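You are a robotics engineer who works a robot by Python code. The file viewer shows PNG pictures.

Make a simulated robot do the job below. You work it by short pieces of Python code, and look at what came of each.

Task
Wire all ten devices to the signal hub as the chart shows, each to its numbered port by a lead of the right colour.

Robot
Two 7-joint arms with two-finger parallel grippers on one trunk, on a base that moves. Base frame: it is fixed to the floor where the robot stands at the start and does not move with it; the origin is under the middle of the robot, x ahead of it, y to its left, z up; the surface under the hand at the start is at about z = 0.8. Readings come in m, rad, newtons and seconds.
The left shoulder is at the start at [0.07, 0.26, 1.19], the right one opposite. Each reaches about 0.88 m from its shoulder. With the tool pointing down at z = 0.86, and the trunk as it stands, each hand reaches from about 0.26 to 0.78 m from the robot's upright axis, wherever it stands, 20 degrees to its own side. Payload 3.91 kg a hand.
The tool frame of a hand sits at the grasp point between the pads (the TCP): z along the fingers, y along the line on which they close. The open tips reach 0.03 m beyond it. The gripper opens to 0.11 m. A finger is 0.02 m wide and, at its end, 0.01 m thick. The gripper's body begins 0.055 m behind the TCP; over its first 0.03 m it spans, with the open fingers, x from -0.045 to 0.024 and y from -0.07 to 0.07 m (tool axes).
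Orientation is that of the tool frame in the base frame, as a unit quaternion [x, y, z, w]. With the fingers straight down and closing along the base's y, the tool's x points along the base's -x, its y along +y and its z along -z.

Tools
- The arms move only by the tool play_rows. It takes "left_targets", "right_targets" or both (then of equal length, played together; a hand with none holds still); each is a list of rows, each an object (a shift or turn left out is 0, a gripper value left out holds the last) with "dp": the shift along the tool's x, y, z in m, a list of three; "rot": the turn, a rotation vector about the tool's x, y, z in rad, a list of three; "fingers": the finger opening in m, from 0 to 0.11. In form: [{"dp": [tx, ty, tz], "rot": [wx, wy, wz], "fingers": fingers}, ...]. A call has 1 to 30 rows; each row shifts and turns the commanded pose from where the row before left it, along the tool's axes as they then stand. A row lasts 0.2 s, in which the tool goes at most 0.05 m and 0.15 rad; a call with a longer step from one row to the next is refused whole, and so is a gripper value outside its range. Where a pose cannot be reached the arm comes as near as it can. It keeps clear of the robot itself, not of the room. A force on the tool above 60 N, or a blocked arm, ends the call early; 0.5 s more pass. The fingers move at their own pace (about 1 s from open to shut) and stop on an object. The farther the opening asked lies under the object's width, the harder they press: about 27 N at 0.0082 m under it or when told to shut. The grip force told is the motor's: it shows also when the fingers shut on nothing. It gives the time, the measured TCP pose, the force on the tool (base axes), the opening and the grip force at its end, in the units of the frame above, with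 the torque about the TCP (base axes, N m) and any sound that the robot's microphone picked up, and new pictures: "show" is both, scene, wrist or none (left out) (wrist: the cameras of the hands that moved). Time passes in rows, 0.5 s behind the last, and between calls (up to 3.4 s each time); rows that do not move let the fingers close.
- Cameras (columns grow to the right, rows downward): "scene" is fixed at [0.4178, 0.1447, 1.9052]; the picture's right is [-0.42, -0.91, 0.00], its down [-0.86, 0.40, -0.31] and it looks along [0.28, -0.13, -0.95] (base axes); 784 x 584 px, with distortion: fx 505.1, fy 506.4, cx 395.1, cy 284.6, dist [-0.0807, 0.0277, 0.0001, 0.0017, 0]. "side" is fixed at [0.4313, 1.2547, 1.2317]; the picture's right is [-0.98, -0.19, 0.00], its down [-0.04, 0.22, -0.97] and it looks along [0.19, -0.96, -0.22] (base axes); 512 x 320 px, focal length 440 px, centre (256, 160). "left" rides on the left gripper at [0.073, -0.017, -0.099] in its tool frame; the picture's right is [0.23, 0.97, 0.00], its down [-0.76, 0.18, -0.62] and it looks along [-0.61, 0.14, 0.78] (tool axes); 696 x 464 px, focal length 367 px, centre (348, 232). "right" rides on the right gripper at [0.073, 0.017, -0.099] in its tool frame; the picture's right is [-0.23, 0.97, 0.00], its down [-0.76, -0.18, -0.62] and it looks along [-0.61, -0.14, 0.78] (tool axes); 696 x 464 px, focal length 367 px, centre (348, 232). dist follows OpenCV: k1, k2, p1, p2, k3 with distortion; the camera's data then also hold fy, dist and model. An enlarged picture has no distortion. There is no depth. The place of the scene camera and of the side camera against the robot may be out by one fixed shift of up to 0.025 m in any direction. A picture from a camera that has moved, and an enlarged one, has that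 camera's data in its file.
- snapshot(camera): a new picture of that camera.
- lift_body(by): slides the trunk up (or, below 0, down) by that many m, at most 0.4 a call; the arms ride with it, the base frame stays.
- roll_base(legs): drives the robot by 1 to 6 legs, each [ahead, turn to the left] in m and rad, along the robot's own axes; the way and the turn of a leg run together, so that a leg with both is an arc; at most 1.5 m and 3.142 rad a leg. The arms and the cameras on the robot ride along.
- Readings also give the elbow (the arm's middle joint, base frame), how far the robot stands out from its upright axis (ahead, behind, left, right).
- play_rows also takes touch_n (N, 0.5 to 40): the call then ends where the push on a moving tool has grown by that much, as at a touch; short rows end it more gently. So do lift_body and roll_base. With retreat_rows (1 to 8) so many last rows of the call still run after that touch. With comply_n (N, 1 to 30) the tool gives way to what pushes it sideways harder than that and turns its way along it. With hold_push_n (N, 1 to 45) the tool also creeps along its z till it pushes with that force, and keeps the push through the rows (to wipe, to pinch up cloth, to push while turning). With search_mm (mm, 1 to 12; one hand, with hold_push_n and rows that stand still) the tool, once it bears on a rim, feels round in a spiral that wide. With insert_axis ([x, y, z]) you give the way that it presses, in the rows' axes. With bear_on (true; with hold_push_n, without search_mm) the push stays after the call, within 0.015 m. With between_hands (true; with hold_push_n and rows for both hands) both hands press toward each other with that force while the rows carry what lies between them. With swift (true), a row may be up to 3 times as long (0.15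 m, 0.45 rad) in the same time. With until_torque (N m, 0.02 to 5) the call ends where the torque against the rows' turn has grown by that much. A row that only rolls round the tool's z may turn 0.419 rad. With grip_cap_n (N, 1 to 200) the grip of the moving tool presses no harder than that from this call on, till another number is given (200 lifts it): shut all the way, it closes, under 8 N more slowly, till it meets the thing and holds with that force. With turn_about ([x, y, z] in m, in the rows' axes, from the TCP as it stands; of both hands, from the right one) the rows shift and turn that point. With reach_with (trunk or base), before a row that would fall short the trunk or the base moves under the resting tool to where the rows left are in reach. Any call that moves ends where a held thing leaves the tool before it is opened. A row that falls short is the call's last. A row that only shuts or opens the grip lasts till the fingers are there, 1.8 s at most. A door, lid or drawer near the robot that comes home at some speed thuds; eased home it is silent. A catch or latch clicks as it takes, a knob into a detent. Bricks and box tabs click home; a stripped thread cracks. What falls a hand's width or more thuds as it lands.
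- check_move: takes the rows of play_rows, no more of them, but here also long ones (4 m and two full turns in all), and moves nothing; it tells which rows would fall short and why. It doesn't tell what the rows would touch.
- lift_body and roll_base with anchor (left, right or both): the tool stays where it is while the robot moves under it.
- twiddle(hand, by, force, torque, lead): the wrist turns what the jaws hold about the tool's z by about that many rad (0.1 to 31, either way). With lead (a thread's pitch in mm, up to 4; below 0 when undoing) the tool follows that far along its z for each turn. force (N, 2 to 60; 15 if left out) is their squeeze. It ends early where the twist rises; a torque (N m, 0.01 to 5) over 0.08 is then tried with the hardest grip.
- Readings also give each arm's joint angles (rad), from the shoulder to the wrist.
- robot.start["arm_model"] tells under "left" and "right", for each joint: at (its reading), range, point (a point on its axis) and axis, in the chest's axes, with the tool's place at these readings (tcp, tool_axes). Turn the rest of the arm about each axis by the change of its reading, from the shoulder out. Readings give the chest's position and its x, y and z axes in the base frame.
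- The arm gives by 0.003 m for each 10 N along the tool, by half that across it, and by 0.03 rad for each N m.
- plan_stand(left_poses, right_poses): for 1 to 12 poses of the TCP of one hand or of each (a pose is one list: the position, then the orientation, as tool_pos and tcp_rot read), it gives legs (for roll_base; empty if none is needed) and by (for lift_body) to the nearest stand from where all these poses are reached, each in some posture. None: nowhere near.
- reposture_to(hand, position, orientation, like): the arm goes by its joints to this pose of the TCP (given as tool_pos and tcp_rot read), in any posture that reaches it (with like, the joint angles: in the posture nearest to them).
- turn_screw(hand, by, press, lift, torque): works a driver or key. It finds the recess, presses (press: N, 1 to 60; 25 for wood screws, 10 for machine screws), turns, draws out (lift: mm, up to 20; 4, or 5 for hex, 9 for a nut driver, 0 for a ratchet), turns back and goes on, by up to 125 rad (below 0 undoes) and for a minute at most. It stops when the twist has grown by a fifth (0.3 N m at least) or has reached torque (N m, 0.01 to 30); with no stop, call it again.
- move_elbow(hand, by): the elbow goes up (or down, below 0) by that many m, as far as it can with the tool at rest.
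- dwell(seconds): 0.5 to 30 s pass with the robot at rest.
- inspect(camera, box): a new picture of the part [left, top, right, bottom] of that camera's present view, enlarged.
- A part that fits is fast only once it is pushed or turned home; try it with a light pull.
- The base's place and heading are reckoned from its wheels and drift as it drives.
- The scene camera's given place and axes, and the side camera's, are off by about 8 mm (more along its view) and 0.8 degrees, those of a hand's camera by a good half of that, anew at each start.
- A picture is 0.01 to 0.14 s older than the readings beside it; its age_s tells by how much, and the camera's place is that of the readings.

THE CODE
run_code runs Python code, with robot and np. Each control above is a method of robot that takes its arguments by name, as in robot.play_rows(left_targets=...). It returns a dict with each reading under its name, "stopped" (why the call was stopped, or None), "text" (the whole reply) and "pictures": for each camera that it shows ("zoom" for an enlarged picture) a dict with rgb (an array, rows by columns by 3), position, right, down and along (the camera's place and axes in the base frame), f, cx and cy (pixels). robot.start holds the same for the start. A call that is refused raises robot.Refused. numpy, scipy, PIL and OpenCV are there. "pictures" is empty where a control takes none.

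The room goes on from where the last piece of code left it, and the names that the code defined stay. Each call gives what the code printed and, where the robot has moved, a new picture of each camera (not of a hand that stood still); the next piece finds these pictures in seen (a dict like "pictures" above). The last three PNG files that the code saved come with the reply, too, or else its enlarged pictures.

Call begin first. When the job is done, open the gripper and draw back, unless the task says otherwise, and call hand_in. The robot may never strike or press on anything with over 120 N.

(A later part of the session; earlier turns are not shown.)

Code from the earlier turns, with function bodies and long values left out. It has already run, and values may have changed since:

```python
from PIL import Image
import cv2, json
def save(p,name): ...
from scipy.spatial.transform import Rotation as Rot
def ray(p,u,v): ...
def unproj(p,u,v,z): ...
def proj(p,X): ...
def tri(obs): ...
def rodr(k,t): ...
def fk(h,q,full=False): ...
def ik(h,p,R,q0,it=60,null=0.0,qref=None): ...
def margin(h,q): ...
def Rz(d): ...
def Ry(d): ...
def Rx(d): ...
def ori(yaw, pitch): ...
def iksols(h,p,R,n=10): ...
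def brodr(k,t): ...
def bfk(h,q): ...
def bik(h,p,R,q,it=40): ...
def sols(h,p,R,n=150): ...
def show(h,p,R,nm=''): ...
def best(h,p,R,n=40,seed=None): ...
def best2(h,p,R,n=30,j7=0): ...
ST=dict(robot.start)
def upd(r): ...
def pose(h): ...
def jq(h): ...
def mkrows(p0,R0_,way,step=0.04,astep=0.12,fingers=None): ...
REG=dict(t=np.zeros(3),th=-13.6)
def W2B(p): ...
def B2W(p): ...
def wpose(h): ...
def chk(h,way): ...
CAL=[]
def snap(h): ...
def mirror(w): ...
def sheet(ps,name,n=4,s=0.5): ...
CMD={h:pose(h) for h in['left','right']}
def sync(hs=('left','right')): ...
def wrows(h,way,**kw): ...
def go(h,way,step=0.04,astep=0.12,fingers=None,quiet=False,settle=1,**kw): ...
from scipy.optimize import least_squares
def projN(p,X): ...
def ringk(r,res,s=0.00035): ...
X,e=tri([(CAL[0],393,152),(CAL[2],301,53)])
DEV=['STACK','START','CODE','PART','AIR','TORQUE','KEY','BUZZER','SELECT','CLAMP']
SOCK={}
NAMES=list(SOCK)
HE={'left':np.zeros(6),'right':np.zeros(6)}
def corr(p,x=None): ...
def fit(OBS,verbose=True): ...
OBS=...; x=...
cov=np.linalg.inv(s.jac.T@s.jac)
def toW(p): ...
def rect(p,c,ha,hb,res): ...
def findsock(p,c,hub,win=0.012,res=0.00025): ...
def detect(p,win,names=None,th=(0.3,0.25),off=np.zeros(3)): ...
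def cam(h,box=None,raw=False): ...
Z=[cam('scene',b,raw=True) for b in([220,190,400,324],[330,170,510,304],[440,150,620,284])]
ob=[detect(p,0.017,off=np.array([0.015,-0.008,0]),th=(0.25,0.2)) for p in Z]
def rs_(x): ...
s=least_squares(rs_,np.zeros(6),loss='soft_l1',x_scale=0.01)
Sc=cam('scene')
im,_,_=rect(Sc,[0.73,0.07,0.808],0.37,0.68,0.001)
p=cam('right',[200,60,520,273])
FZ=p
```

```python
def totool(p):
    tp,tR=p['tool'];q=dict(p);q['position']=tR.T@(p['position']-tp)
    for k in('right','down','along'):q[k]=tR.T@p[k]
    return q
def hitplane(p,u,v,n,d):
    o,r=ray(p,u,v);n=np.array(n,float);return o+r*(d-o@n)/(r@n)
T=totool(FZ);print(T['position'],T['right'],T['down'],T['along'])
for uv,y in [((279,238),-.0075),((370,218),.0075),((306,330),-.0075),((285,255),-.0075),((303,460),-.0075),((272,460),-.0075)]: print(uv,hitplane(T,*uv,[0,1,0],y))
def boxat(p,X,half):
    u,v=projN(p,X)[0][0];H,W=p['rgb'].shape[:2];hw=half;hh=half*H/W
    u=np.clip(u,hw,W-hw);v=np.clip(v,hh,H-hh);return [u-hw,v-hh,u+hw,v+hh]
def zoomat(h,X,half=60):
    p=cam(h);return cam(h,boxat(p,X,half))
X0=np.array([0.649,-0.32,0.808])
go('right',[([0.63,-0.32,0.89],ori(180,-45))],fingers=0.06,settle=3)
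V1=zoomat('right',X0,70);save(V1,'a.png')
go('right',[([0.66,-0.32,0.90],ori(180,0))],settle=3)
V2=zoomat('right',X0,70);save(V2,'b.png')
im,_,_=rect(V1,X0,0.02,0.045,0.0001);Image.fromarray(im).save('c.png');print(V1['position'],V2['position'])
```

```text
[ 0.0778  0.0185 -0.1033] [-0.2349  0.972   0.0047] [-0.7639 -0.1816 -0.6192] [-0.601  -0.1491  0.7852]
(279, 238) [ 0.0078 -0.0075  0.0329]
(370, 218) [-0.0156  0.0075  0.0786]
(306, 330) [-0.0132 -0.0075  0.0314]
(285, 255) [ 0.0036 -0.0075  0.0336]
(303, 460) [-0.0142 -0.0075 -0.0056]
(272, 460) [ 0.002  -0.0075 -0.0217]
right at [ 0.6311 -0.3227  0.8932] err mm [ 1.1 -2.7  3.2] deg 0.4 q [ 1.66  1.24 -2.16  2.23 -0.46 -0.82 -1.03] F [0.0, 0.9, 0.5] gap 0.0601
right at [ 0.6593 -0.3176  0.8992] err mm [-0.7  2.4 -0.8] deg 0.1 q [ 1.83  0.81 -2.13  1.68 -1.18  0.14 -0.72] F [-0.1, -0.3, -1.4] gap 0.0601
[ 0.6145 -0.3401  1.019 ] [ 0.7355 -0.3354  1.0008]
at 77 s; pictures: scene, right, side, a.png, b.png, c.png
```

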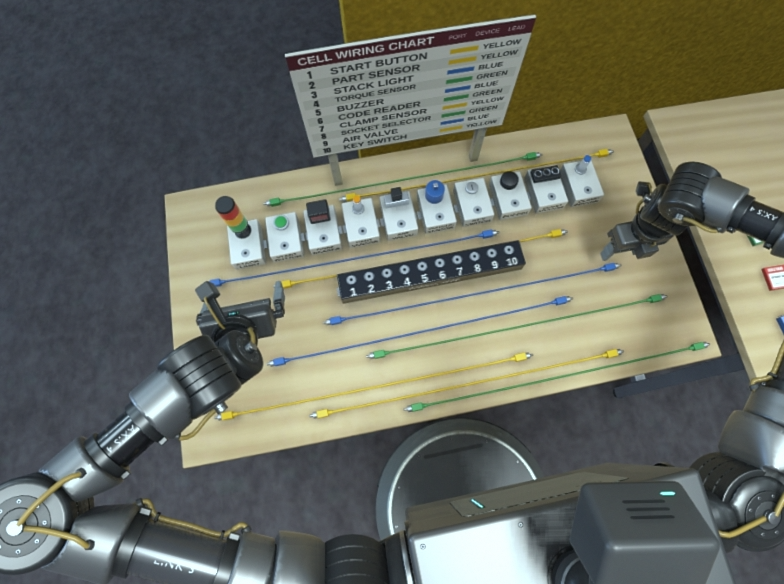

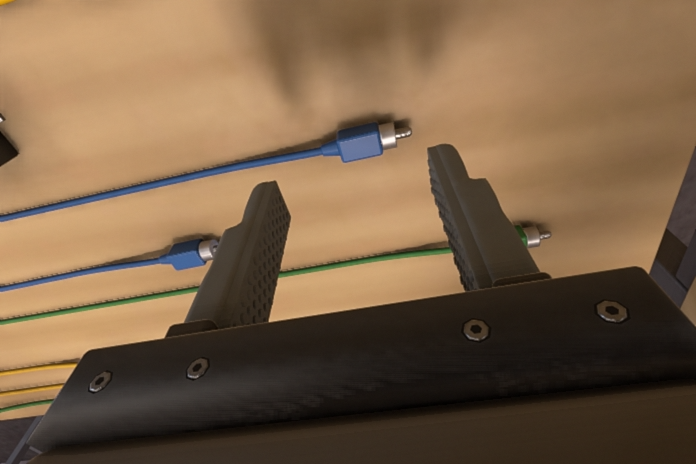

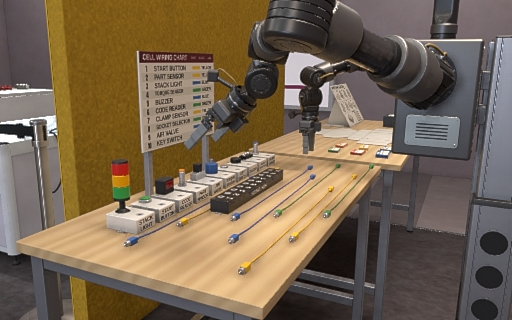

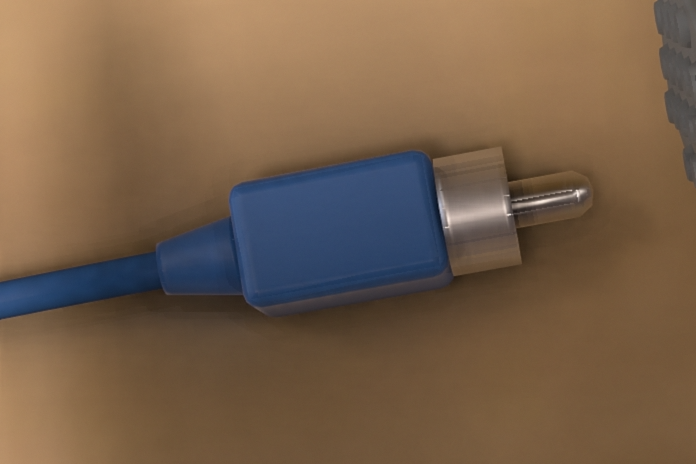

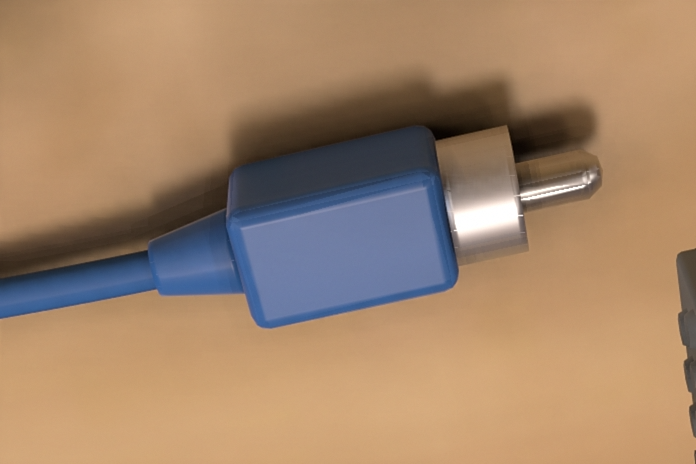

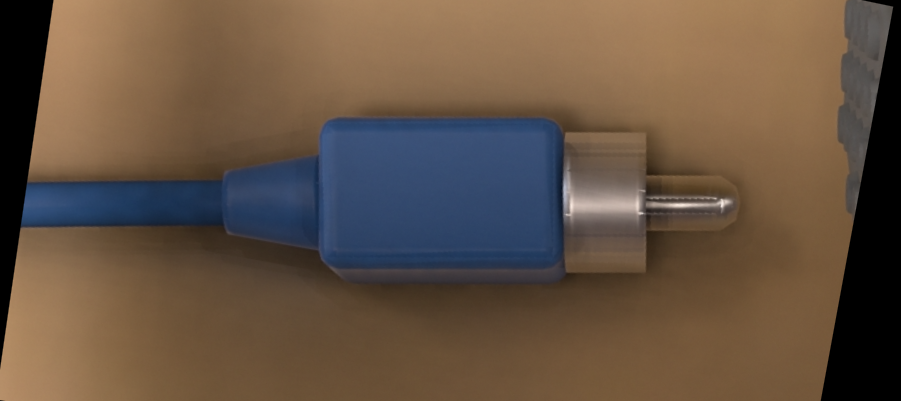

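```python
for a,b in [((594,194),(602,173)),((160,268),(154,267)),((513,205),(519,188)),((234,188),(232,222)),((430,155),(437,176))]:
    print(tri([(V1,*a),(V2,*b)]))
go('right',[([0.60,-0.1,1.0],ori(180,0))],fingers=0.015,settle=4)
go('left',[([0.62,0.3,1.05],ori(120,-50)),([0.58,0.12,0.98],ori(90,-85))],fingers=0.11,settle=3)
L=cam('left');tp,tR=wpose('right');print(projN(L,tp),L['position'])
```

```text
(array([ 0.6485, -0.349 ,  0.8068]), [np.float64(7.0336416818838515e-06), np.float64(7.033641681954591e-06)])
(array([ 0.6492, -0.2973,  0.8066]), [np.float64(0.00014536981994569116), np.float64(0.00014536981994557965)])
(array([ 0.6489, -0.3397,  0.8069]), [np.float64(4.5427593735616916e-05), np.float64(4.5427593735676026e-05)])
(array([ 0.6556, -0.3087,  0.814 ]), [np.float64(1.7502877859975755e-05), np.float64(1.750287785994424e-05)])
(array([ 0.6553, -0.3314,  0.8134]), [np.float64(9.386489443330071e-05), np.float64(9.386489443333411e-05)])
right at [ 0.5998 -0.0999  0.9952] err mm [-0.2  0.1 -4.8] deg 0.1 q [ 2.01  0.42 -1.96  2.03 -1.21  0.27  0.  ] F [-0.7, 0.0, -0.4] gap 0.0151
left at [0.5825 0.1201 0.9787] err mm [ 2.5  0.1 -1.3] deg 0.5 q [ 1.38  0.77 -2.    2.    0.23  0.34 -1.98] F [0.0, -0.5, -0.2] gap 0.11
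(array([[327.8648,   2.872 ]]), array([0.2706])) [0.5955 0.2121 1.0624]
at 83 s; pictures: scene, right, left, side
```

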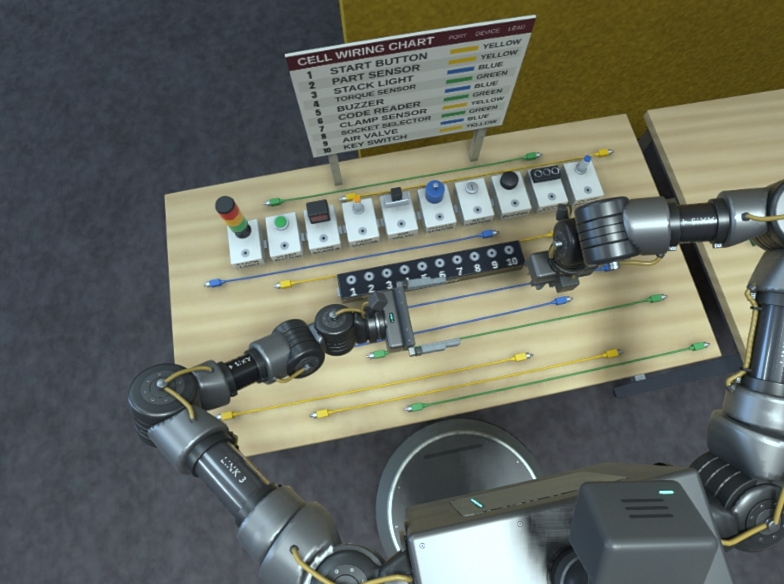

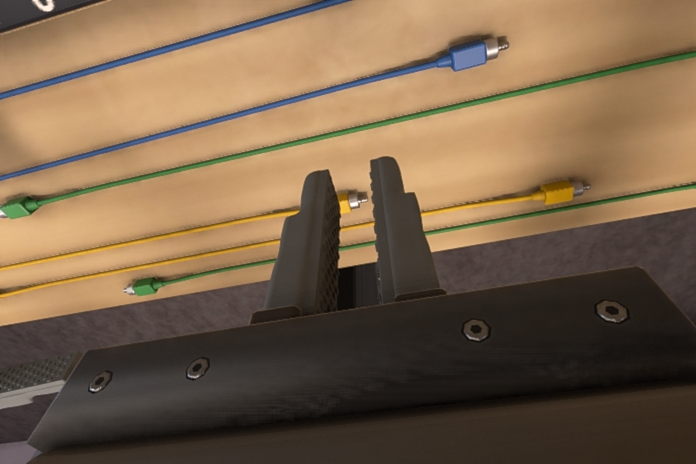

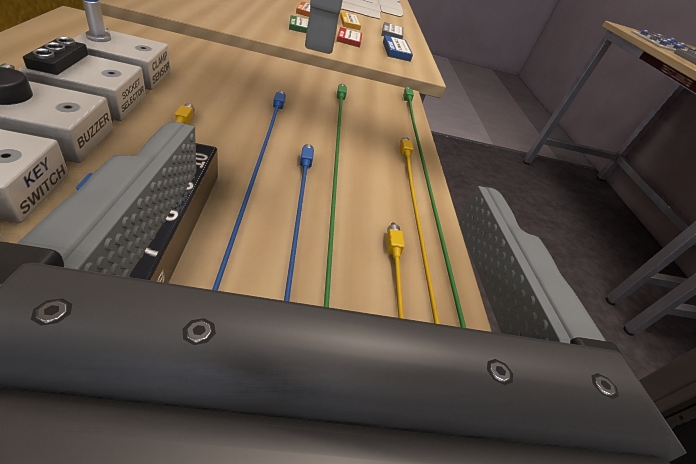

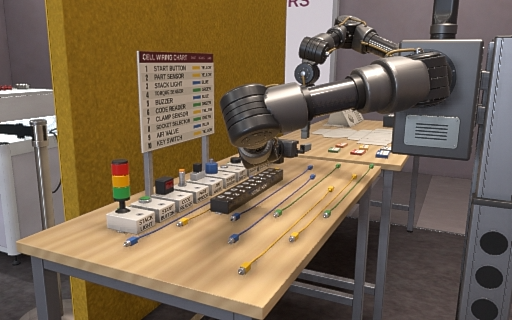

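```python
print(wpose('right')[0])
for i in range(2):
    upd(robot.play_rows(right_targets=[{'dp':[0,0,0]}]*2));p,R=wpose('right');print(p,np.degrees(Rot.from_matrix(ori(180,0).T@R).as_rotvec()))
for i in range(4):
    upd(robot.play_rows(right_targets=[{'dp':[0,0,0.025]},{'dp':[0,0,0]}]));p,R=wpose('right');print(p,np.degrees(Rot.from_matrix(ori(180,0).T@R).as_rotvec()))
for d in [0.02,-0.02,0.001,0.001,0.001,-0.001,-0.001,-0.001]:
    upd(robot.play_rows(right_targets=[{'dp':[d,0,0]},{'dp':[0,0,0]}]));p,R=wpose('right');print(d,p,np.degrees(Rot.from_matrix(ori(180,0).T@R).as_rotvec()))
sync(['right'])
go('left',[([0.58,0.12,0.93],ori(90,-105))],settle=3)
L=cam('left');tp,tR=wpose('right')
def planeview(p,c,ex,ey,hx,hy,res,grid=None):
    nx,ny=int(round(hx/res)),int(round(hy/res));U,V=np.meshgrid(np.arange(-nx,nx+1)*res,np.arange(-ny,ny+1)*res)
    X=np.array(c)+U.ravel()[:,None]*ex+V.ravel()[:,None]*ey;uv,z=projN(p,X)
    im=cv2.remap(p['rgb'],(uv[:,0]-.5).reshape(U.shape).astype(np.float32),(uv[:,1]-.5).reshape(U.shape).astype(np.float32),cv2.INTER_LINEAR)
    if grid:
        g=int(round(grid/res));o=im.copy()
        o[ny%g::g]=(255,0,0);o[:,nx%g::g]=(255,0,0);o[ny]=(0,255,255);o[:,nx]=(0,255,255);im=cv2.addWeighted(im,0.6,o,0.4,0)
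    return im
Image.fromarray(planeview(L,tp,tR[:,0],tR[:,2],0.12,0.16,0.0004,0.02)).save('a.png')
Z=zoomat('left',tp+tR[:,2]*0.012,70)
Image.fromarray(planeview(Z,tp+np.array([0,0.012,0]),tR[:,0],tR[:,2],0.025,0.04,0.0001,0.005)).save('b.png')
```

```text
[ 0.5999 -0.0999  0.995 ]
[ 0.5996 -0.0999  0.9952] [-0.0136 -0.1138  0.0673]
[ 0.5996 -0.0999  0.9952] [-0.0136 -0.1138  0.0673]
[ 0.5996 -0.0977  0.972 ] [-0.0136 -0.1138  0.0673]
[ 0.5982 -0.0977  0.9443] [-0.0136 -0.1138  0.0673]
[ 0.598  -0.0993  0.9206] [-0.0136 -0.1138 -0.0464]
[ 0.5989 -0.1008  0.8952] [-0.0136 -0.1138  0.0673]
0.02 [ 0.6198 -0.102   0.8975] [-0.0271 -0.2275  0.0673]
-0.02 [ 0.6005 -0.1001  0.8952] [-0.0136 -0.1138  0.0673]
0.001 [ 0.6007 -0.0996  0.8965] [-0.0136 -0.1138  0.0673]
0.001 [ 0.6015 -0.1005  0.8976] [-0.0136 -0.1138  0.0673]
0.001 [ 0.6023 -0.0986  0.8981] [-0.0136 -0.1138 -0.0464]
-0.001 [ 0.6019 -0.0992  0.8975] [-0.0136 -0.1138  0.0673]
-0.001 [ 0.6013 -0.0985  0.8972] [-0.0136 -0.1138  0.0673]
-0.001 [ 0.5988 -0.0983  0.8966] [-0.0136 -0.1138  0.0673]
left at [0.5837 0.1222 0.9285] err mm [ 3.7  2.2 -1.5] deg 0.4 q [ 1.04  0.67 -1.92  1.72  0.59  0.67 -2.01] F [-0.2, -0.2, -0.6] gap 0.11
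at 93 s; pictures: scene, right, left, side, a.png, b.png
```

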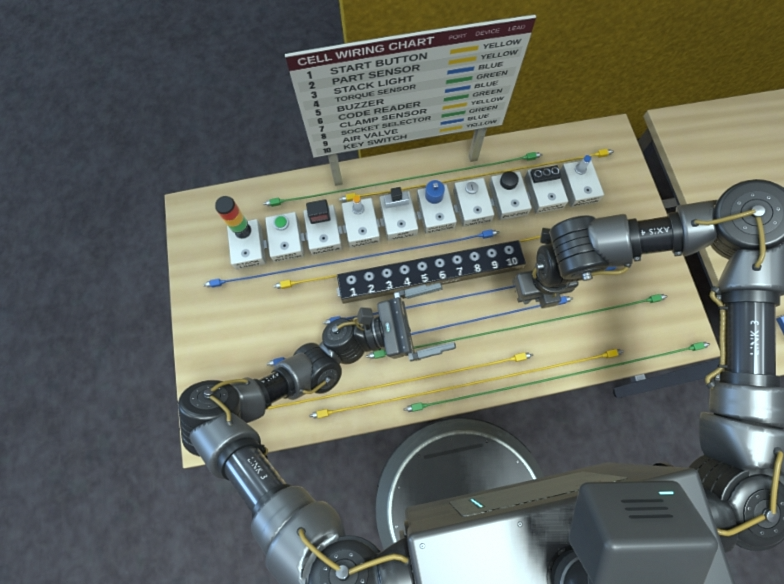

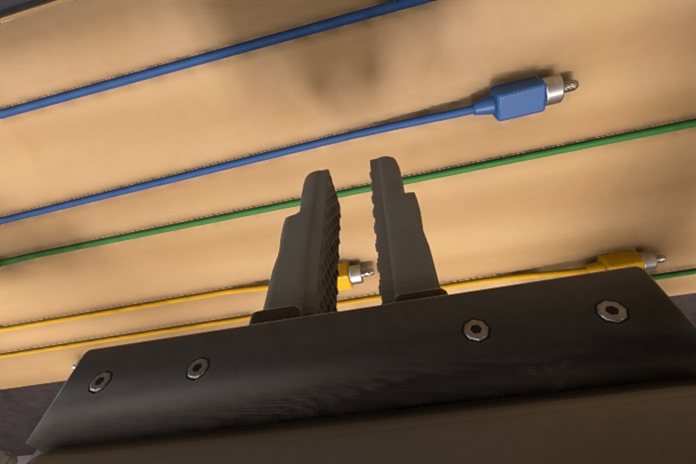

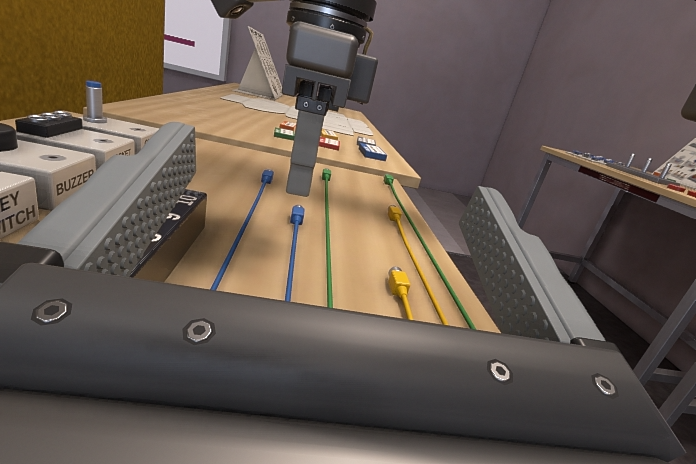

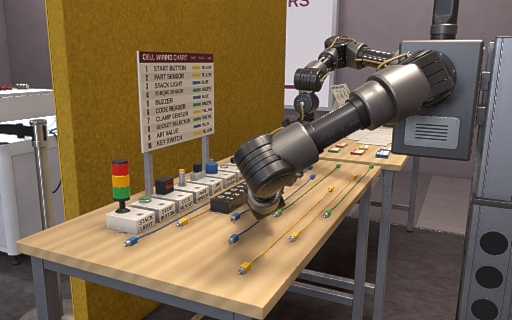

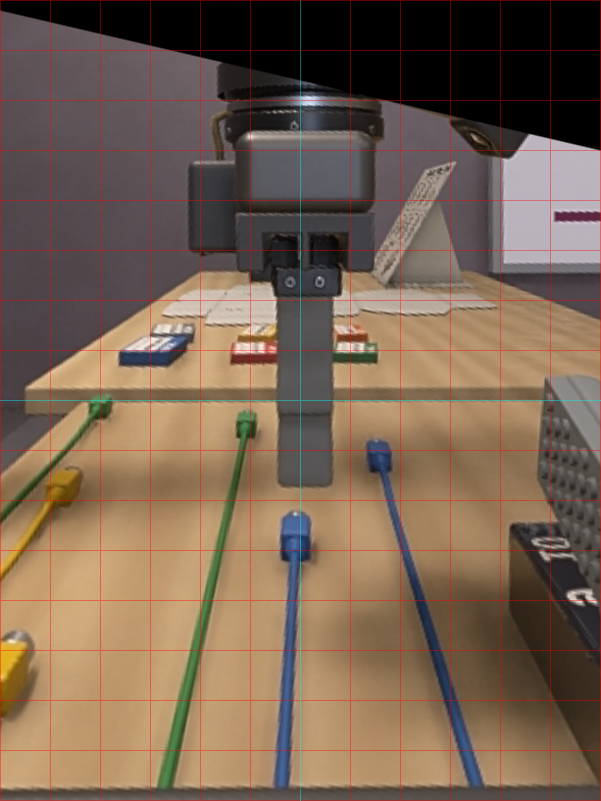

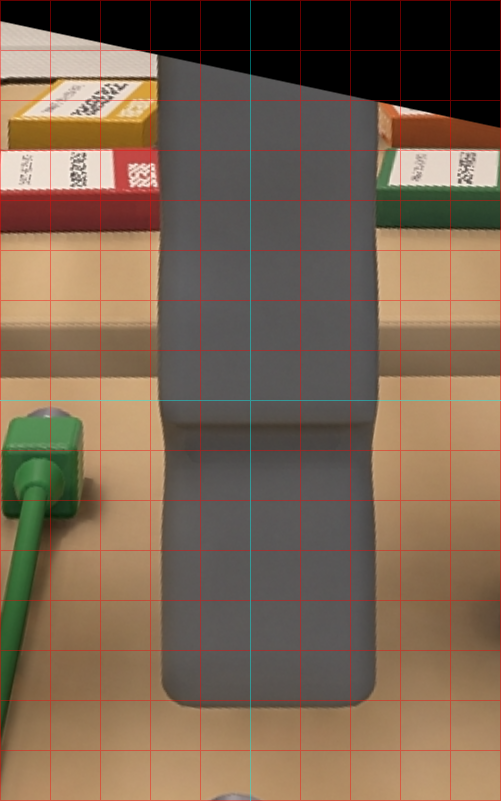

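```python
go('right',[([0.6,-0.1,0.97],ori(180,0)),([0.62,-0.33,1.03],ori(180,-45))],fingers=0.06)
go('left',[([0.6,0.14,1.0],ori(90,-80)),([0.68,0.16,0.98],ori(130,-50)),([0.72,0.15,0.95],ori(180,-45))])
def pnp(p,ob,prior=(0.01,0.0015)):
    S=np.array([SOCK[n] for n in ob]);U=np.array([ob[n][0] for n in ob])
    def mk(x):
        q=dict(p);Rm=Rot.from_rotvec(x[3:]).as_matrix();q['position']=p['position']+x[:3]
        for k in('right','down','along'):q[k]=Rm@p[k]
        return q
    f=lambda x:np.r_[((projN(mk(x),S)[0]-U)/0.15).ravel(),x[:3]/prior[0],x[3:]/prior[1]]
    s=least_squares(f,np.zeros(6),loss='soft_l1',x_scale=0.001);return s.x,mk(s.x),0.15*np.sqrt(np.mean(s.fun[:-6]**2))
acc=0;CT={}
for d in [0,0.002,0.002,0.002,-0.002,-0.002,-0.002,0.02,-0.02,0]:
    upd(robot.play_rows(left_targets=[{'dp':[0,d,0]},{'dp':[0,0,0]}]));acc+=d
    p=cam('left');ob=detect(p,0.005);x,q,e=pnp(p,ob,(0.01,0.01));tp,tR=wpose('left');o=np.array([0,acc,0])
    print(d,'tcp',((tp+o-[0.72,0.15,0.95])*1000).round(1),'cam',((p['position']+o-[0.72,0.15,0.95])*1000).round(1),'vis',((q['position']+o-[0.72,0.15,0.95])*1000).round(1),np.degrees(x[3:]).round(2),len(ob),round(e,2))
```

```text
right at [ 0.6221 -0.3328  1.0276] err mm [ 2.1 -2.8 -2.4] deg 0.3 q [ 2.11  1.28 -2.04  2.38 -1.08 -0.55 -0.6 ] F [0.4, -0.1, 0.2] gap 0.06
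left at [0.7193 0.1494 0.9518] err mm [-0.7 -0.6  1.8] deg 0.4 q [ 1.87  0.08 -2.12  1.92 -1.18 -0.66  0.28] F [0.2, -0.3, 0.2] gap 0.11
0 tcp [-0.8 -0.9  1.6] cam [-19.5  13.6 125.1] vis [-20.   13.4 123.9] [-0.04 -0.02 -0.02] 11 0.03
0.002 tcp [-1.9  0.5  1.9] cam [-19.4  12.8 124.3] vis [-20.2  13.1 123.8] [-0.    0.05 -0.02] 11 0.03
0.002 tcp [-2.8 -1.1  0.8] cam [-20.8  12.4 122.4] vis [-20.2  12.5 123.7] [ 0.   -0.01 -0.03] 11 0.07
0.002 tcp [-2.6  0.   0.8] cam [-21.1  11.9 124.3] vis [-20.6  12.8 123.1] [-0.01 -0.17 -0.04] 11 0.06
-0.002 tcp [-2.7 -0.8  0.9] cam [-19.6  13.4 123.1] vis [-19.8  12.6 123.2] [ 0.02 -0.04 -0.02] 11 0.04
-0.002 tcp [-3.3 -0.5  1.5] cam [-21.3  13.2 122.9] vis [-20.3  12.9 123.9] [-0.09 -0.02 -0.08] 11 0.03
-0.002 tcp [-2.9 -2.1  0.7] cam [-20.1  11.7 123.2] vis [-20.5  12.3 123.4] [ 0.02  0.01 -0.05] 11 0.03
0.02 tcp [-2.   0.3  0.8] cam [-20.   13.2 123.7] vis [-19.8  13.6 123.5] [-0.04  0.08 -0.05] 13 0.12
-0.02 tcp [-1.4 -0.2  0.6] cam [-16.6  14.6 121.7] vis [-17.8  13.  122.5] [-0.01 -0.01  0.05] 11 0.03
0 tcp [-1.3  0.2  0.8] cam [-16.5  15.  121.8] vis [-17.7  13.5 122.7] [-0.01 -0.01  0.04] 11 0.03
at 106 s; pictures: scene, right, left, side
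```

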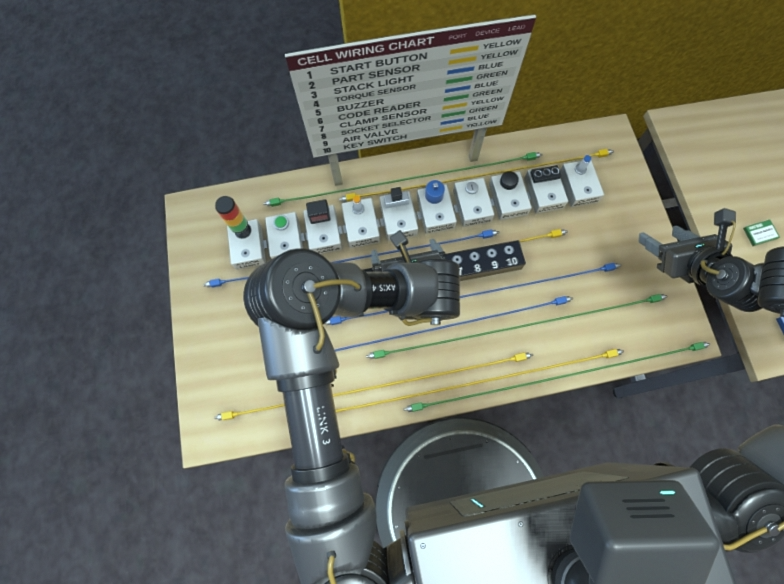

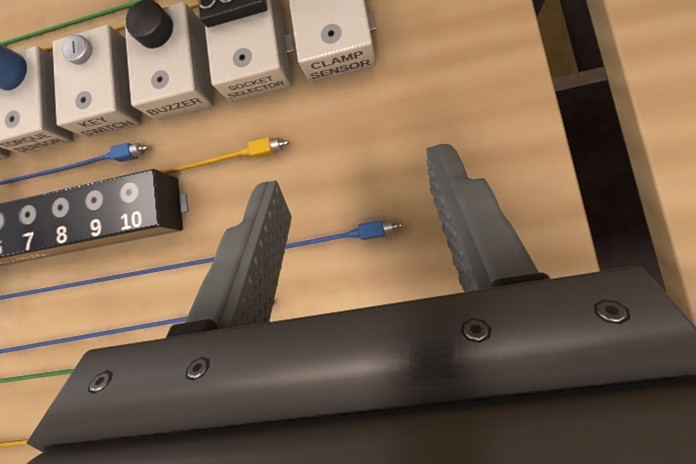

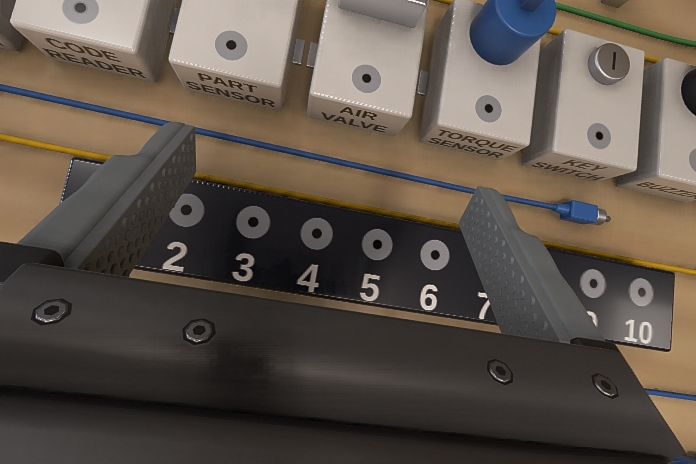

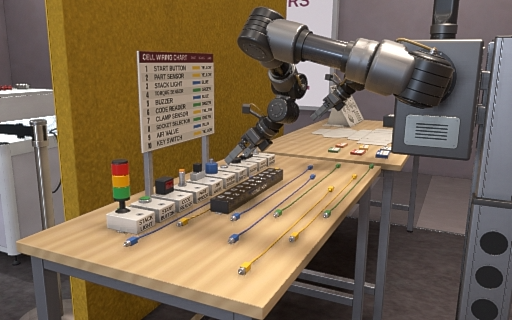

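```python
TC={}
for h in['left','right']:
    ps=[];Rs=[]
    for p in CAL:
        if p['h']!=h:continue
        q=corr(p);tp,tR=p['tool'];ps.append(tR.T@(q['position']-tp));Rs.append(tR.T@np.c_[q['right'],q['down'],q['along']])
    TC[h]=(np.mean(ps,0),Rot.from_matrix(np.array(Rs)).mean().as_matrix());print(h,TC[h][0],np.std(ps,0))
def camtool(p):
    C=np.c_[p['right'],p['down'],p['along']];R=C@TC[p['h']][1].T;return p['position']-R@TC[p['h']][0],R
def intool(p):
    q=dict(p);q['position']=TC[p['h']][0];q['right'],q['down'],q['along']=TC[p['h']][1].T;return q
def blend(h,al=0.35):
    p,R=pose(h);cp,cR=CMD[h];CMD[h]=(cp+al*(p-cp),cR@Rot.from_rotvec(al*Rot.from_matrix(cR.T@R).as_rotvec()).as_matrix())
def go(h,way,step=0.04,astep=0.12,fingers=None,quiet=False,settle=1,al=0.35,**kw):
    rows=wrows(h,way,step=step,astep=astep,fingers=fingers)+[{'dp':[0,0,0]}]*settle
    for i in range(0,len(rows),30):
        r=upd(robot.play_rows(**{h+'_targets':rows[i:i+30]},**kw))
        if r['stopped']:break
    p,R=wpose(h);e=p-np.array(way[-1][0]);ea=np.degrees(np.linalg.norm(Rot.from_matrix(R.T@way[-1][1]).as_rotvec()))
    big=np.linalg.norm(e)>0.006 or ea>2
    if r['stopped'] or big: sync([h])
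    else: CMD[h]=(W2B(way[-1][0]),Rz(REG['th'])@way[-1][1]);blend(h,al)
    if not quiet or big: print(h,'at',p.round(4),'err mm',(e*1000).round(1),'deg %.1f'%ea,'mg %.2f'%margin(h,jq(h)),'F',ST[h+'_force'],'gap',ST[h+'_finger_gap'])
    r['bad']=bool(r['stopped']) or np.linalg.norm(e)>0.012 or ea>4
    return r
def wcmd(h): return B2W(CMD[h][0]),Rz(-REG['th'])@CMD[h][1]
def base():
    x,y,t=ST['robot x, y, heading'];return B2W([x,y,0])[:2],np.degrees(t)-REG['th']
def rob2w(p):
    b,hd=base();return Rz(hd)@np.array(p,float)+np.r_[b,0]
def turn(hd):
    d=hd-base()[1];r=upd(robot.roll_base(legs=[[0,float(np.radians(d))]]));sync();print('base',base());return r
def park(h,fingers=None):
    sg=1 if h=='left' else -1;hd=base()[1];p,R=wcmd(h);way=[]
    if p[2]<1.02: way.append((np.r_[p[:2],1.03],R))
    way.append((rob2w([0.45,0.42*sg,1.08]),ori(180+hd-10*sg,-35)));return go(h,way,step=0.05,astep=0.15,fingers=fingers,quiet=True)
def register(h,win=0.012,p=None,apply=True):
    p=p or cam(h);ob=detect(p,win,th=(0.35,0.3))
    if len(ob)<2: print('register: too few',list(ob));return None
    D=np.array([ob[n][1]-SOCK[n] for n in ob]);med=np.median(D,0)
    ob={n:o for (n,o),d in zip(ob.items(),D) if np.linalg.norm(d-med)<0.004}
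    if len(ob)<2: print('register: inconsistent');return None
    S=np.array([SOCK[n] for n in ob]);U=np.array([ob[n][0] for n in ob])
    def mk(x):
        q=dict(p);Rm=Rot.from_rotvec(x[3:]).as_matrix();q['position']=p['position']+x[:3]
        for k in('right','down','along'):q[k]=Rm@p[k]
        return q
    f=lambda x:np.r_[((projN(mk(x),S)[0]-U)/(0.12*p['f']/367)).ravel(),x/np.array([.01,.01,.001,.001,.001,.01])]
    s=least_squares(f,np.zeros(6),loss='soft_l1',x_scale=0.001);x=s.x;q=mk(x);e=0.12*np.sqrt(np.mean(s.fun[:-6]**2))
    print('register',len(ob),'shift mm',(x[:3]*1000).round(1),'deg',np.degrees(x[3:]).round(2),'px %.2f'%e)
    if apply and e<0.6:
        c=p['position'];dt=np.r_[x[:2],0];dth=np.degrees(x[5])
        REG['t']=REG['t']+Rz(REG['th'])@(c-Rz(-dth)@(c+dt));REG['t'][2]=0;REG['th']-=dth
    return q
def cmask(rgb,col):
    f=cv2.GaussianBlur(rgb.astype(np.float32),(0,0),0.8)+4;R,G,B=f[...,0],f[...,1],f[...,2]
    if col=='Y': v=np.minimum((G/B-2.15)/0.15,(R/G-0.98)/0.03)
    elif col=='B': v=(B/R-1.2)/0.06
    else: v=np.minimum((G/R-1.1)/0.04,(G/B-1.15)/0.04)
    return 1/(1+np.exp(-np.clip(v,-20,20)))
_s=np.array([[x,y,z] for x in(-1,1) for y in(-1,1) for z in(-1,1)],float)
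BOX=np.vstack([_s*(np.array([.012,.007,.007])-0.0012*(1-np.eye(3)[k])) for k in range(3)]+[_s*(np.array([.012,.007,.007])-0.0005)])
def circ(x,r,n=12): t=np.arange(n)*2*np.pi/n;return np.c_[np.full(n,x),r*np.cos(t),r*np.sin(t)]
BOOT=np.vstack([circ(-.012,.0046),circ(-.022,.0032)]);COLL=np.vstack([circ(.012,.0069,20),circ(.020,.0069,20)]);PIN=np.vstack([circ(.02,.00275),circ(.027,.00275),circ(.029,.001)])
def hull(p,M,c,R):
    uv,_=projN(p,M@R.T+c);return uv[cv2.convexHull(uv.astype(np.float32),returnPoints=False).ravel()]
def sdf(H,P):
    e=np.roll(H,-1,0)-H;n=np.c_[e[:,1],-e[:,0]]/(np.linalg.norm(e,axis=1)[:,None]+1e-9)
    if ((H.mean(0)-H[0])@n[0])>0:n=-n
    return (P@n.T-(H*n).sum(1)).max(1)
def overlay(p,c,R,im=None,col=(255,0,255)):
    im=p['rgb'].copy() if im is None else im
    for M in(BOX,BOOT,COLL,PIN): cv2.polylines(im,[np.round((hull(p,M,c,R)-.5)*16).astype(np.int32)],True,col,1,cv2.LINE_AA,4)
    return im
def fitplug(p,col,c0,yaw0,z=0.8069,search=0.012,dy=(0,)):
    m=cmask(p['rgb'],col);c0=np.r_[c0[:2],z];uv,zz=projN(p,c0);sc=p['f']/zz[0]
    w=(0.028+search)*sc;st=max(1,int(sc*0.0004));H,W=m.shape
    xs=np.arange(max(0,int(uv[0,0]-w)),min(W,int(uv[0,0]+w)),st);ys=np.arange(max(0,int(uv[0,1]-w)),min(H,int(uv[0,1]+w)),st)
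    X,Y=np.meshgrid(xs,ys);P=np.c_[X.ravel()+.5,Y.ravel()+.5];M=m[Y,X].ravel()
    dt=cv2.distanceTransform((m>0.5).astype(np.uint8),cv2.DIST_L2,3)[Y,X].ravel()
    near=np.linalg.norm(P-uv[0],axis=1)<(search+0.006)*sc;k=(dt*near)>0.8*(dt*near).max();g=P[k].mean(0);c1=unproj(p,*g,z)
    def ren(x,s):
        c=np.r_[x[:2],z];R=Rz(np.degrees(x[2]));d=np.minimum(sdf(hull(p,BOX,c,R),P),sdf(hull(p,BOOT,c,R),P));return 1/(1+np.exp(np.clip(d/(s*sc),-30,30)))
    bestr=None
    for d in dy:
        x=np.r_[c1[:2],np.radians(yaw0+d)]
        for s in(0.0008,0.0002):
            r=least_squares(lambda x:ren(x,s)-M,x,x_scale=[.001,.001,.05],diff_step=None,max_nfev=15);x=r.x
        if bestr is None or r.cost<bestr.cost:bestr=r
    x=bestr.x;a=ren(x,0.0001);q=float((a*M).sum()/(a.sum()+1e-9))
    return np.r_[x[:2],z],float(np.degrees(x[2])),q
def sceneplug(col,c0,yaw0,dy=(0,),search=0.012,name=None):
    p=cam('scene',boxat(Sc,np.r_[c0[:2],0.807],66));c,y,q=fitplug(p,col,np.array(c0),yaw0,search=search,dy=dy)
    if name: Image.fromarray(overlay(p,c,Rz(y))).save(name)
    return c,y,q
sync();park('left');park('right')
PL={'YmL':('Y',(0.757,0.416),90),'YmR':('Y',(0.755,-0.222),-90),'BmL':('B',(0.792,0.577),90),'BmR':('B',(0.785,-0.062),-90),'B1L':('B',(0.651,0.322),90),'B1R':('B',(0.649,-0.32),-90),'GbR':('G',(0.966,-0.222),-90),'YbR':('Y',(0.942,-0.405),-90)}
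for k,(col,c,y) in PL.items(): print(k,sceneplug(col,c,y,name='a.png' if k=='YmL' else None))
p=toW(corr(robot.start['pictures']['right']|{'h':'right'}))
V1['h']='right';c,y,q=fitplug(V1,'B',X0,-90);print(c,y,q);Image.fromarray(overlay(V1,c,Rz(y))).save('b.png')
turn(35)
```

```text
left [ 0.0745 -0.0135 -0.099 ] [0.0005 0.0007 0.0009]
right [ 0.0771  0.0164 -0.1025] [0.0009 0.0008 0.0008]
YmL (array([0.7572, 0.418 , 0.8069]), 89.62574583656489, 0.9421169467917032)
YmR (array([ 0.7546, -0.2209,  0.8069]), -90.12317136681676, 0.9632168719050848)
BmL (array([0.7928, 0.5778, 0.8069]), 89.51845031582955, 0.997613028607026)
BmR (array([ 0.7853, -0.0618,  0.8069]), -90.6272487079866, 0.9980746911345043)
B1L (array([0.6514, 0.3207, 0.8069]), 89.4244312670373, 0.9964008711615637)
B1R (array([ 0.6496, -0.3191,  0.8069]), -90.3026534944462, 0.9976242846317954)
GbR (array([ 0.9667, -0.2226,  0.8069]), -90.99065973626091, 0.9983789011061653)
YbR (array([ 0.9412, -0.4038,  0.8069]), -90.23567345108407, 0.9778595775213972)
[ 0.6495 -0.319   0.8069] -88.7173597162066 0.9422742980107038
base (array([0.1343, 0.0723]), np.float64(34.91402997886662))
at 113 s; pictures: scene, right, left, side, a.png, b.png
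```

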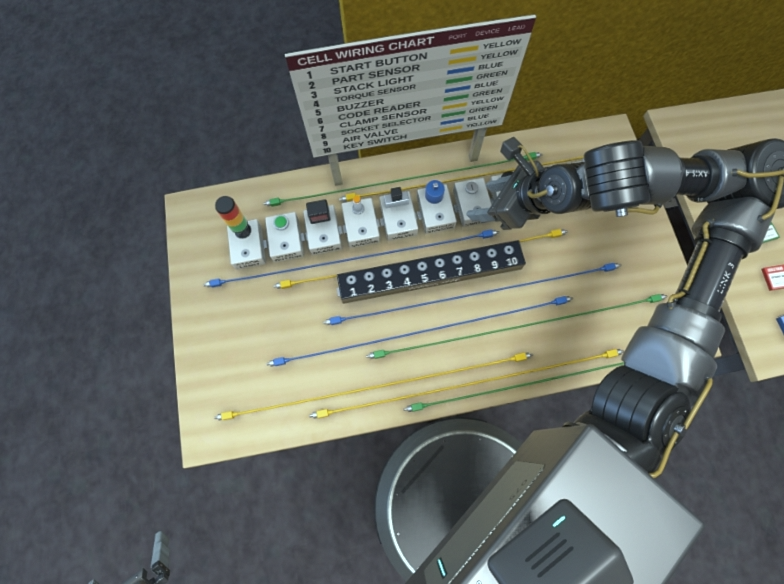

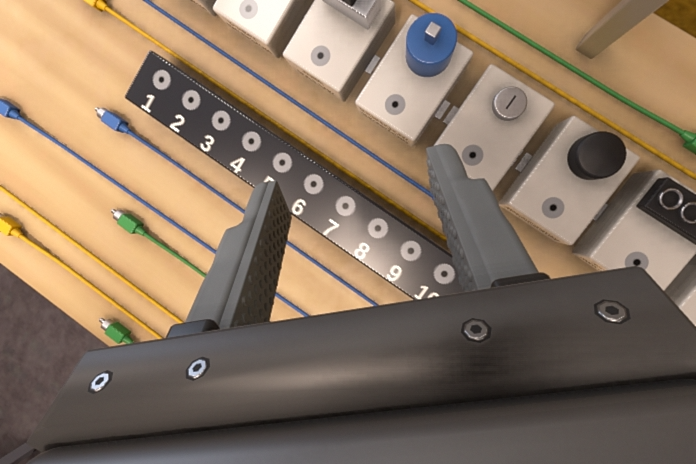

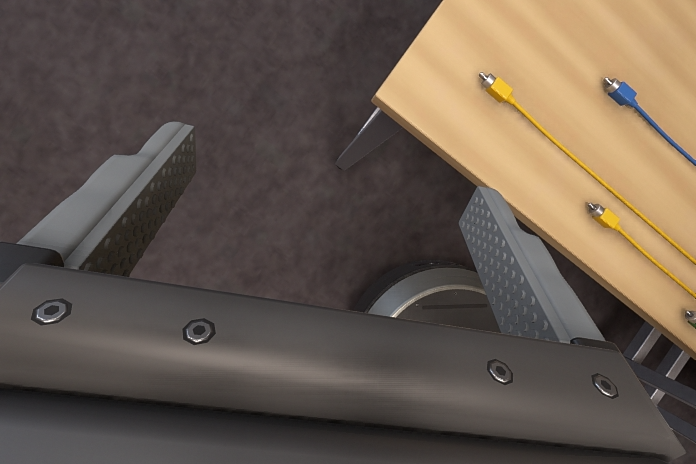

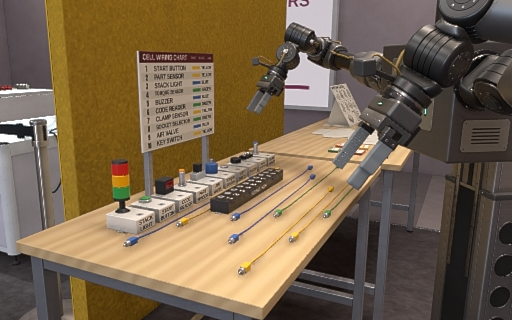

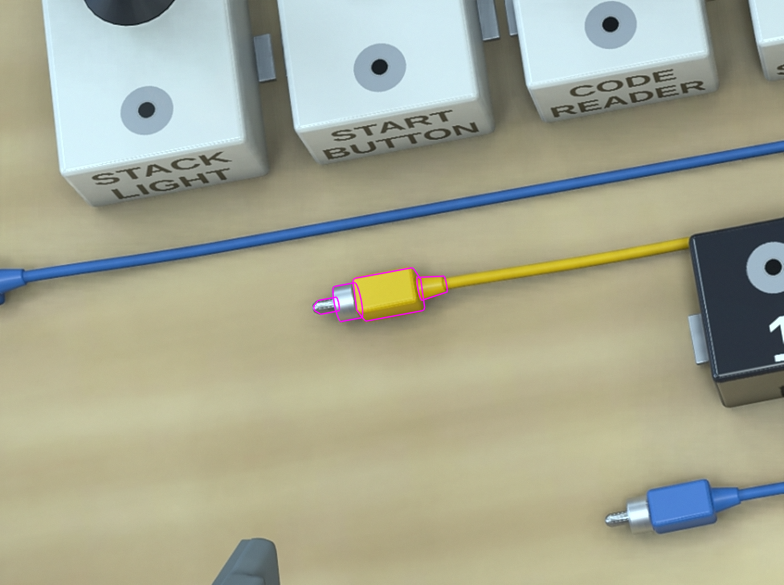

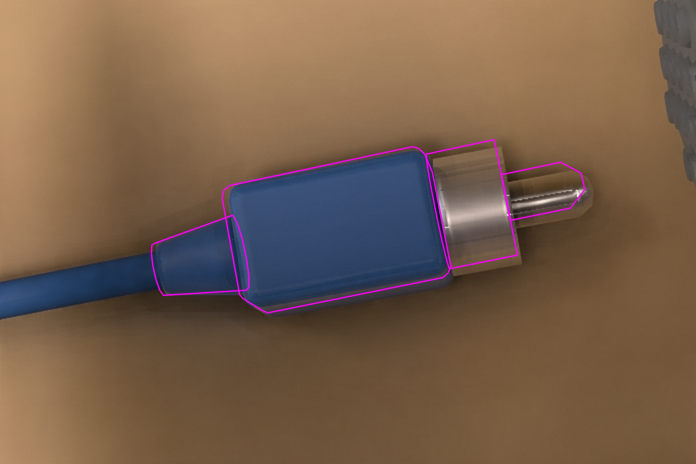

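```python
def graspgeom(t,clr=0.0013,ds=0.001):
    s,c=np.sin(np.radians(t)),np.cos(np.radians(t))
    hz=clr+0.003+0.0075*s+0.0275*c          # TCP height over the table
    al=0.0275*s-0.0075*c+ds                 # plug centre ahead of TCP along its axis
    return hz,al
def grasppose(c,yaw,t,**k):
    hz,al=graspgeom(t,**k);d=Rz(yaw)@[1,0,0];return np.r_[(c-al*d)[:2],0.800+hz],ori(yaw,t)
def fingerlines(p,gap,im):
    T=intool(p)
    for sg in(-1,1):
        P=np.array([[.0105,sg*gap/2,-.01],[.0105,sg*gap/2,.0275],[.0075,sg*gap/2,.0305],[-.0075,sg*gap/2,.0305],[-.0105,sg*gap/2,.0275],[-.0105,sg*gap/2,-.01]])
        cv2.polylines(im,[np.round((projN(T,P)[0]-.5)*16).astype(np.int32)],False,(0,255,255),1,cv2.LINE_AA,4)
    return im
register('right')
c,y,q=sceneplug('Y',(0.757,0.418),90)
gp,gR=grasppose(c,102,44)
way=[([0.72,0.2,1.03],ori(150,0)),(gp+[0,0,0.12],ori(102,35)),(gp+[0,0,0.03],gR)]
print(chk('right',way+[(gp,gR)]))
go('right',way,fingers=0.032,settle=2)
p=zoomat('right',c,110);c2,y2,q2=fitplug(p,'Y',c,y);print(c,y,c2,y2,q2,camtool(p)[0],wpose('right')[0])
Image.fromarray(fingerlines(p,ST['right_finger_gap'],overlay(p,c2,Rz(y2)))).save('a.png')
save(cam('side',[100,130,260,230]),'b.png')
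```

```text
register 15 shift mm [ 1.   5.2 -1.2] deg [-0.05 -0.03  0.36] px 0.05
every row is in reach
right at [0.7582 0.4009 0.8627] err mm [-2.  -2.7  3.4] deg 0.5 mg 0.80 F [0.2, 0.0, 0.2] gap 0.0316
[0.7572 0.418  0.8069] 89.5956693249862 [0.7576 0.4025 0.8069] 90.90562770811353 0.6786487958250923 [0.7571 0.4013 0.8622] [0.7582 0.4009 0.8627]
at 118 s; pictures: scene, right, side, a.png, b.png
```

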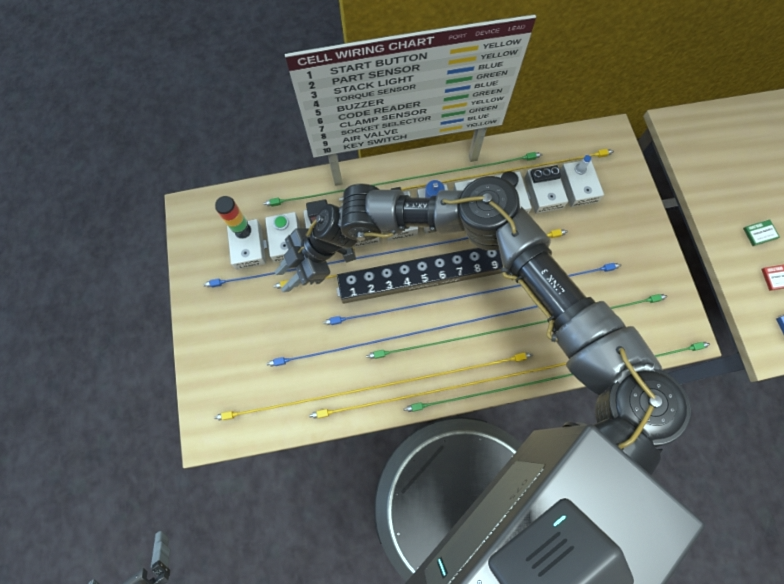

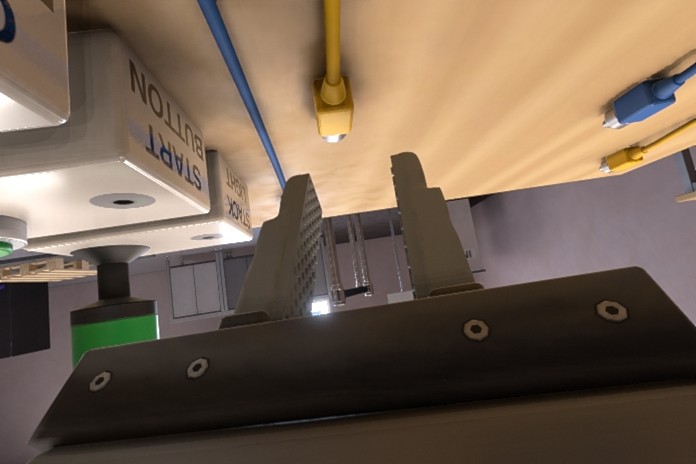

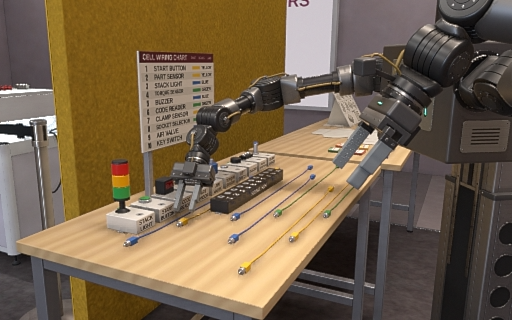

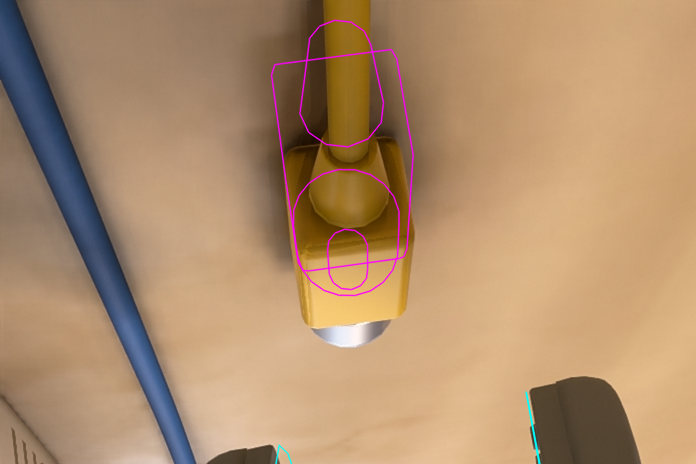

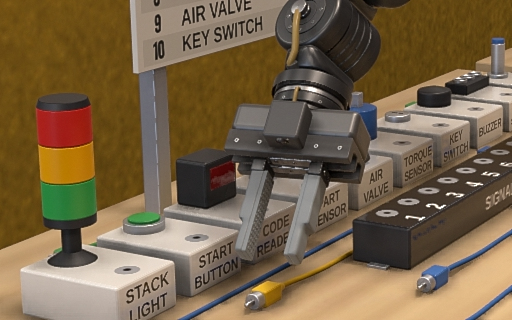

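```python
def meas(h,p=None):
    p=p or cam(h);a,Ra=camtool(p);b,Rb=wpose(h);return (a+b)/2,Rot.from_matrix(np.array([Ra,Rb])).mean().as_matrix()
def rel(h,d,step=0.02,R=None,settle=1,extra=[],**kw):
    # shift by world vector d (and optionally turn to R) from wherever the commanded pose is
    p,Rc=wpose(h);rows=mkrows(p,Rc,[(p+d,Rc if R is None else R)],step=step,fingers=kw.pop('fingers',None))+[{'dp':[0,0,0]}]*settle+extra
    r=upd(robot.play_rows(**{h+'_targets':rows},**kw));sync([h]);return r
def fine(h,p,R=None,tol=0.0008,n=3,step=0.02):
    for i in range(n):
        m,Rm=meas(h);e=p-m;ea=0 if R is None else np.degrees(np.linalg.norm(Rot.from_matrix(Rm.T@R).as_rotvec()))
        if np.linalg.norm(e)<tol*1.4 and ea<0.8:break
        r=rel(h,e,step=step,R=R if ea>0.5 else None)
        if r['stopped']:break
    m,Rm=meas(h);return m,Rm
def viewplug(h,c,R,name,half=110):
    p=zoomat(h,c,half);Image.fromarray(fingerlines(p,ST[h+'_finger_gap'],overlay(p,c,R))).save(name);return p
m,Rm=fine('right',gp+[0,0,0.02],gR);print((m-gp)*1000)
viewplug('right',c,Rz(y),'a.png')
rel('right',np.array([0,0,-0.016]),step=0.005,touch_n=8);print(ST['right_force'])
m,Rm=fine('right',gp,gR,step=0.003);print((m-gp)*1000,ST['right_force'])
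viewplug('right',c,Rz(y),'b.png');save(cam('side',[140,170,230,240]),'c.png')
```

```text
[ 0.6269 -0.006  19.8064]
[-0.1, -1.4, -0.1]
[-0.6469 -0.2694 -0.1332] [0.7, 0.1, 0.3]
at 122 s; pictures: scene, right, side, a.png, b.png, c.png
```

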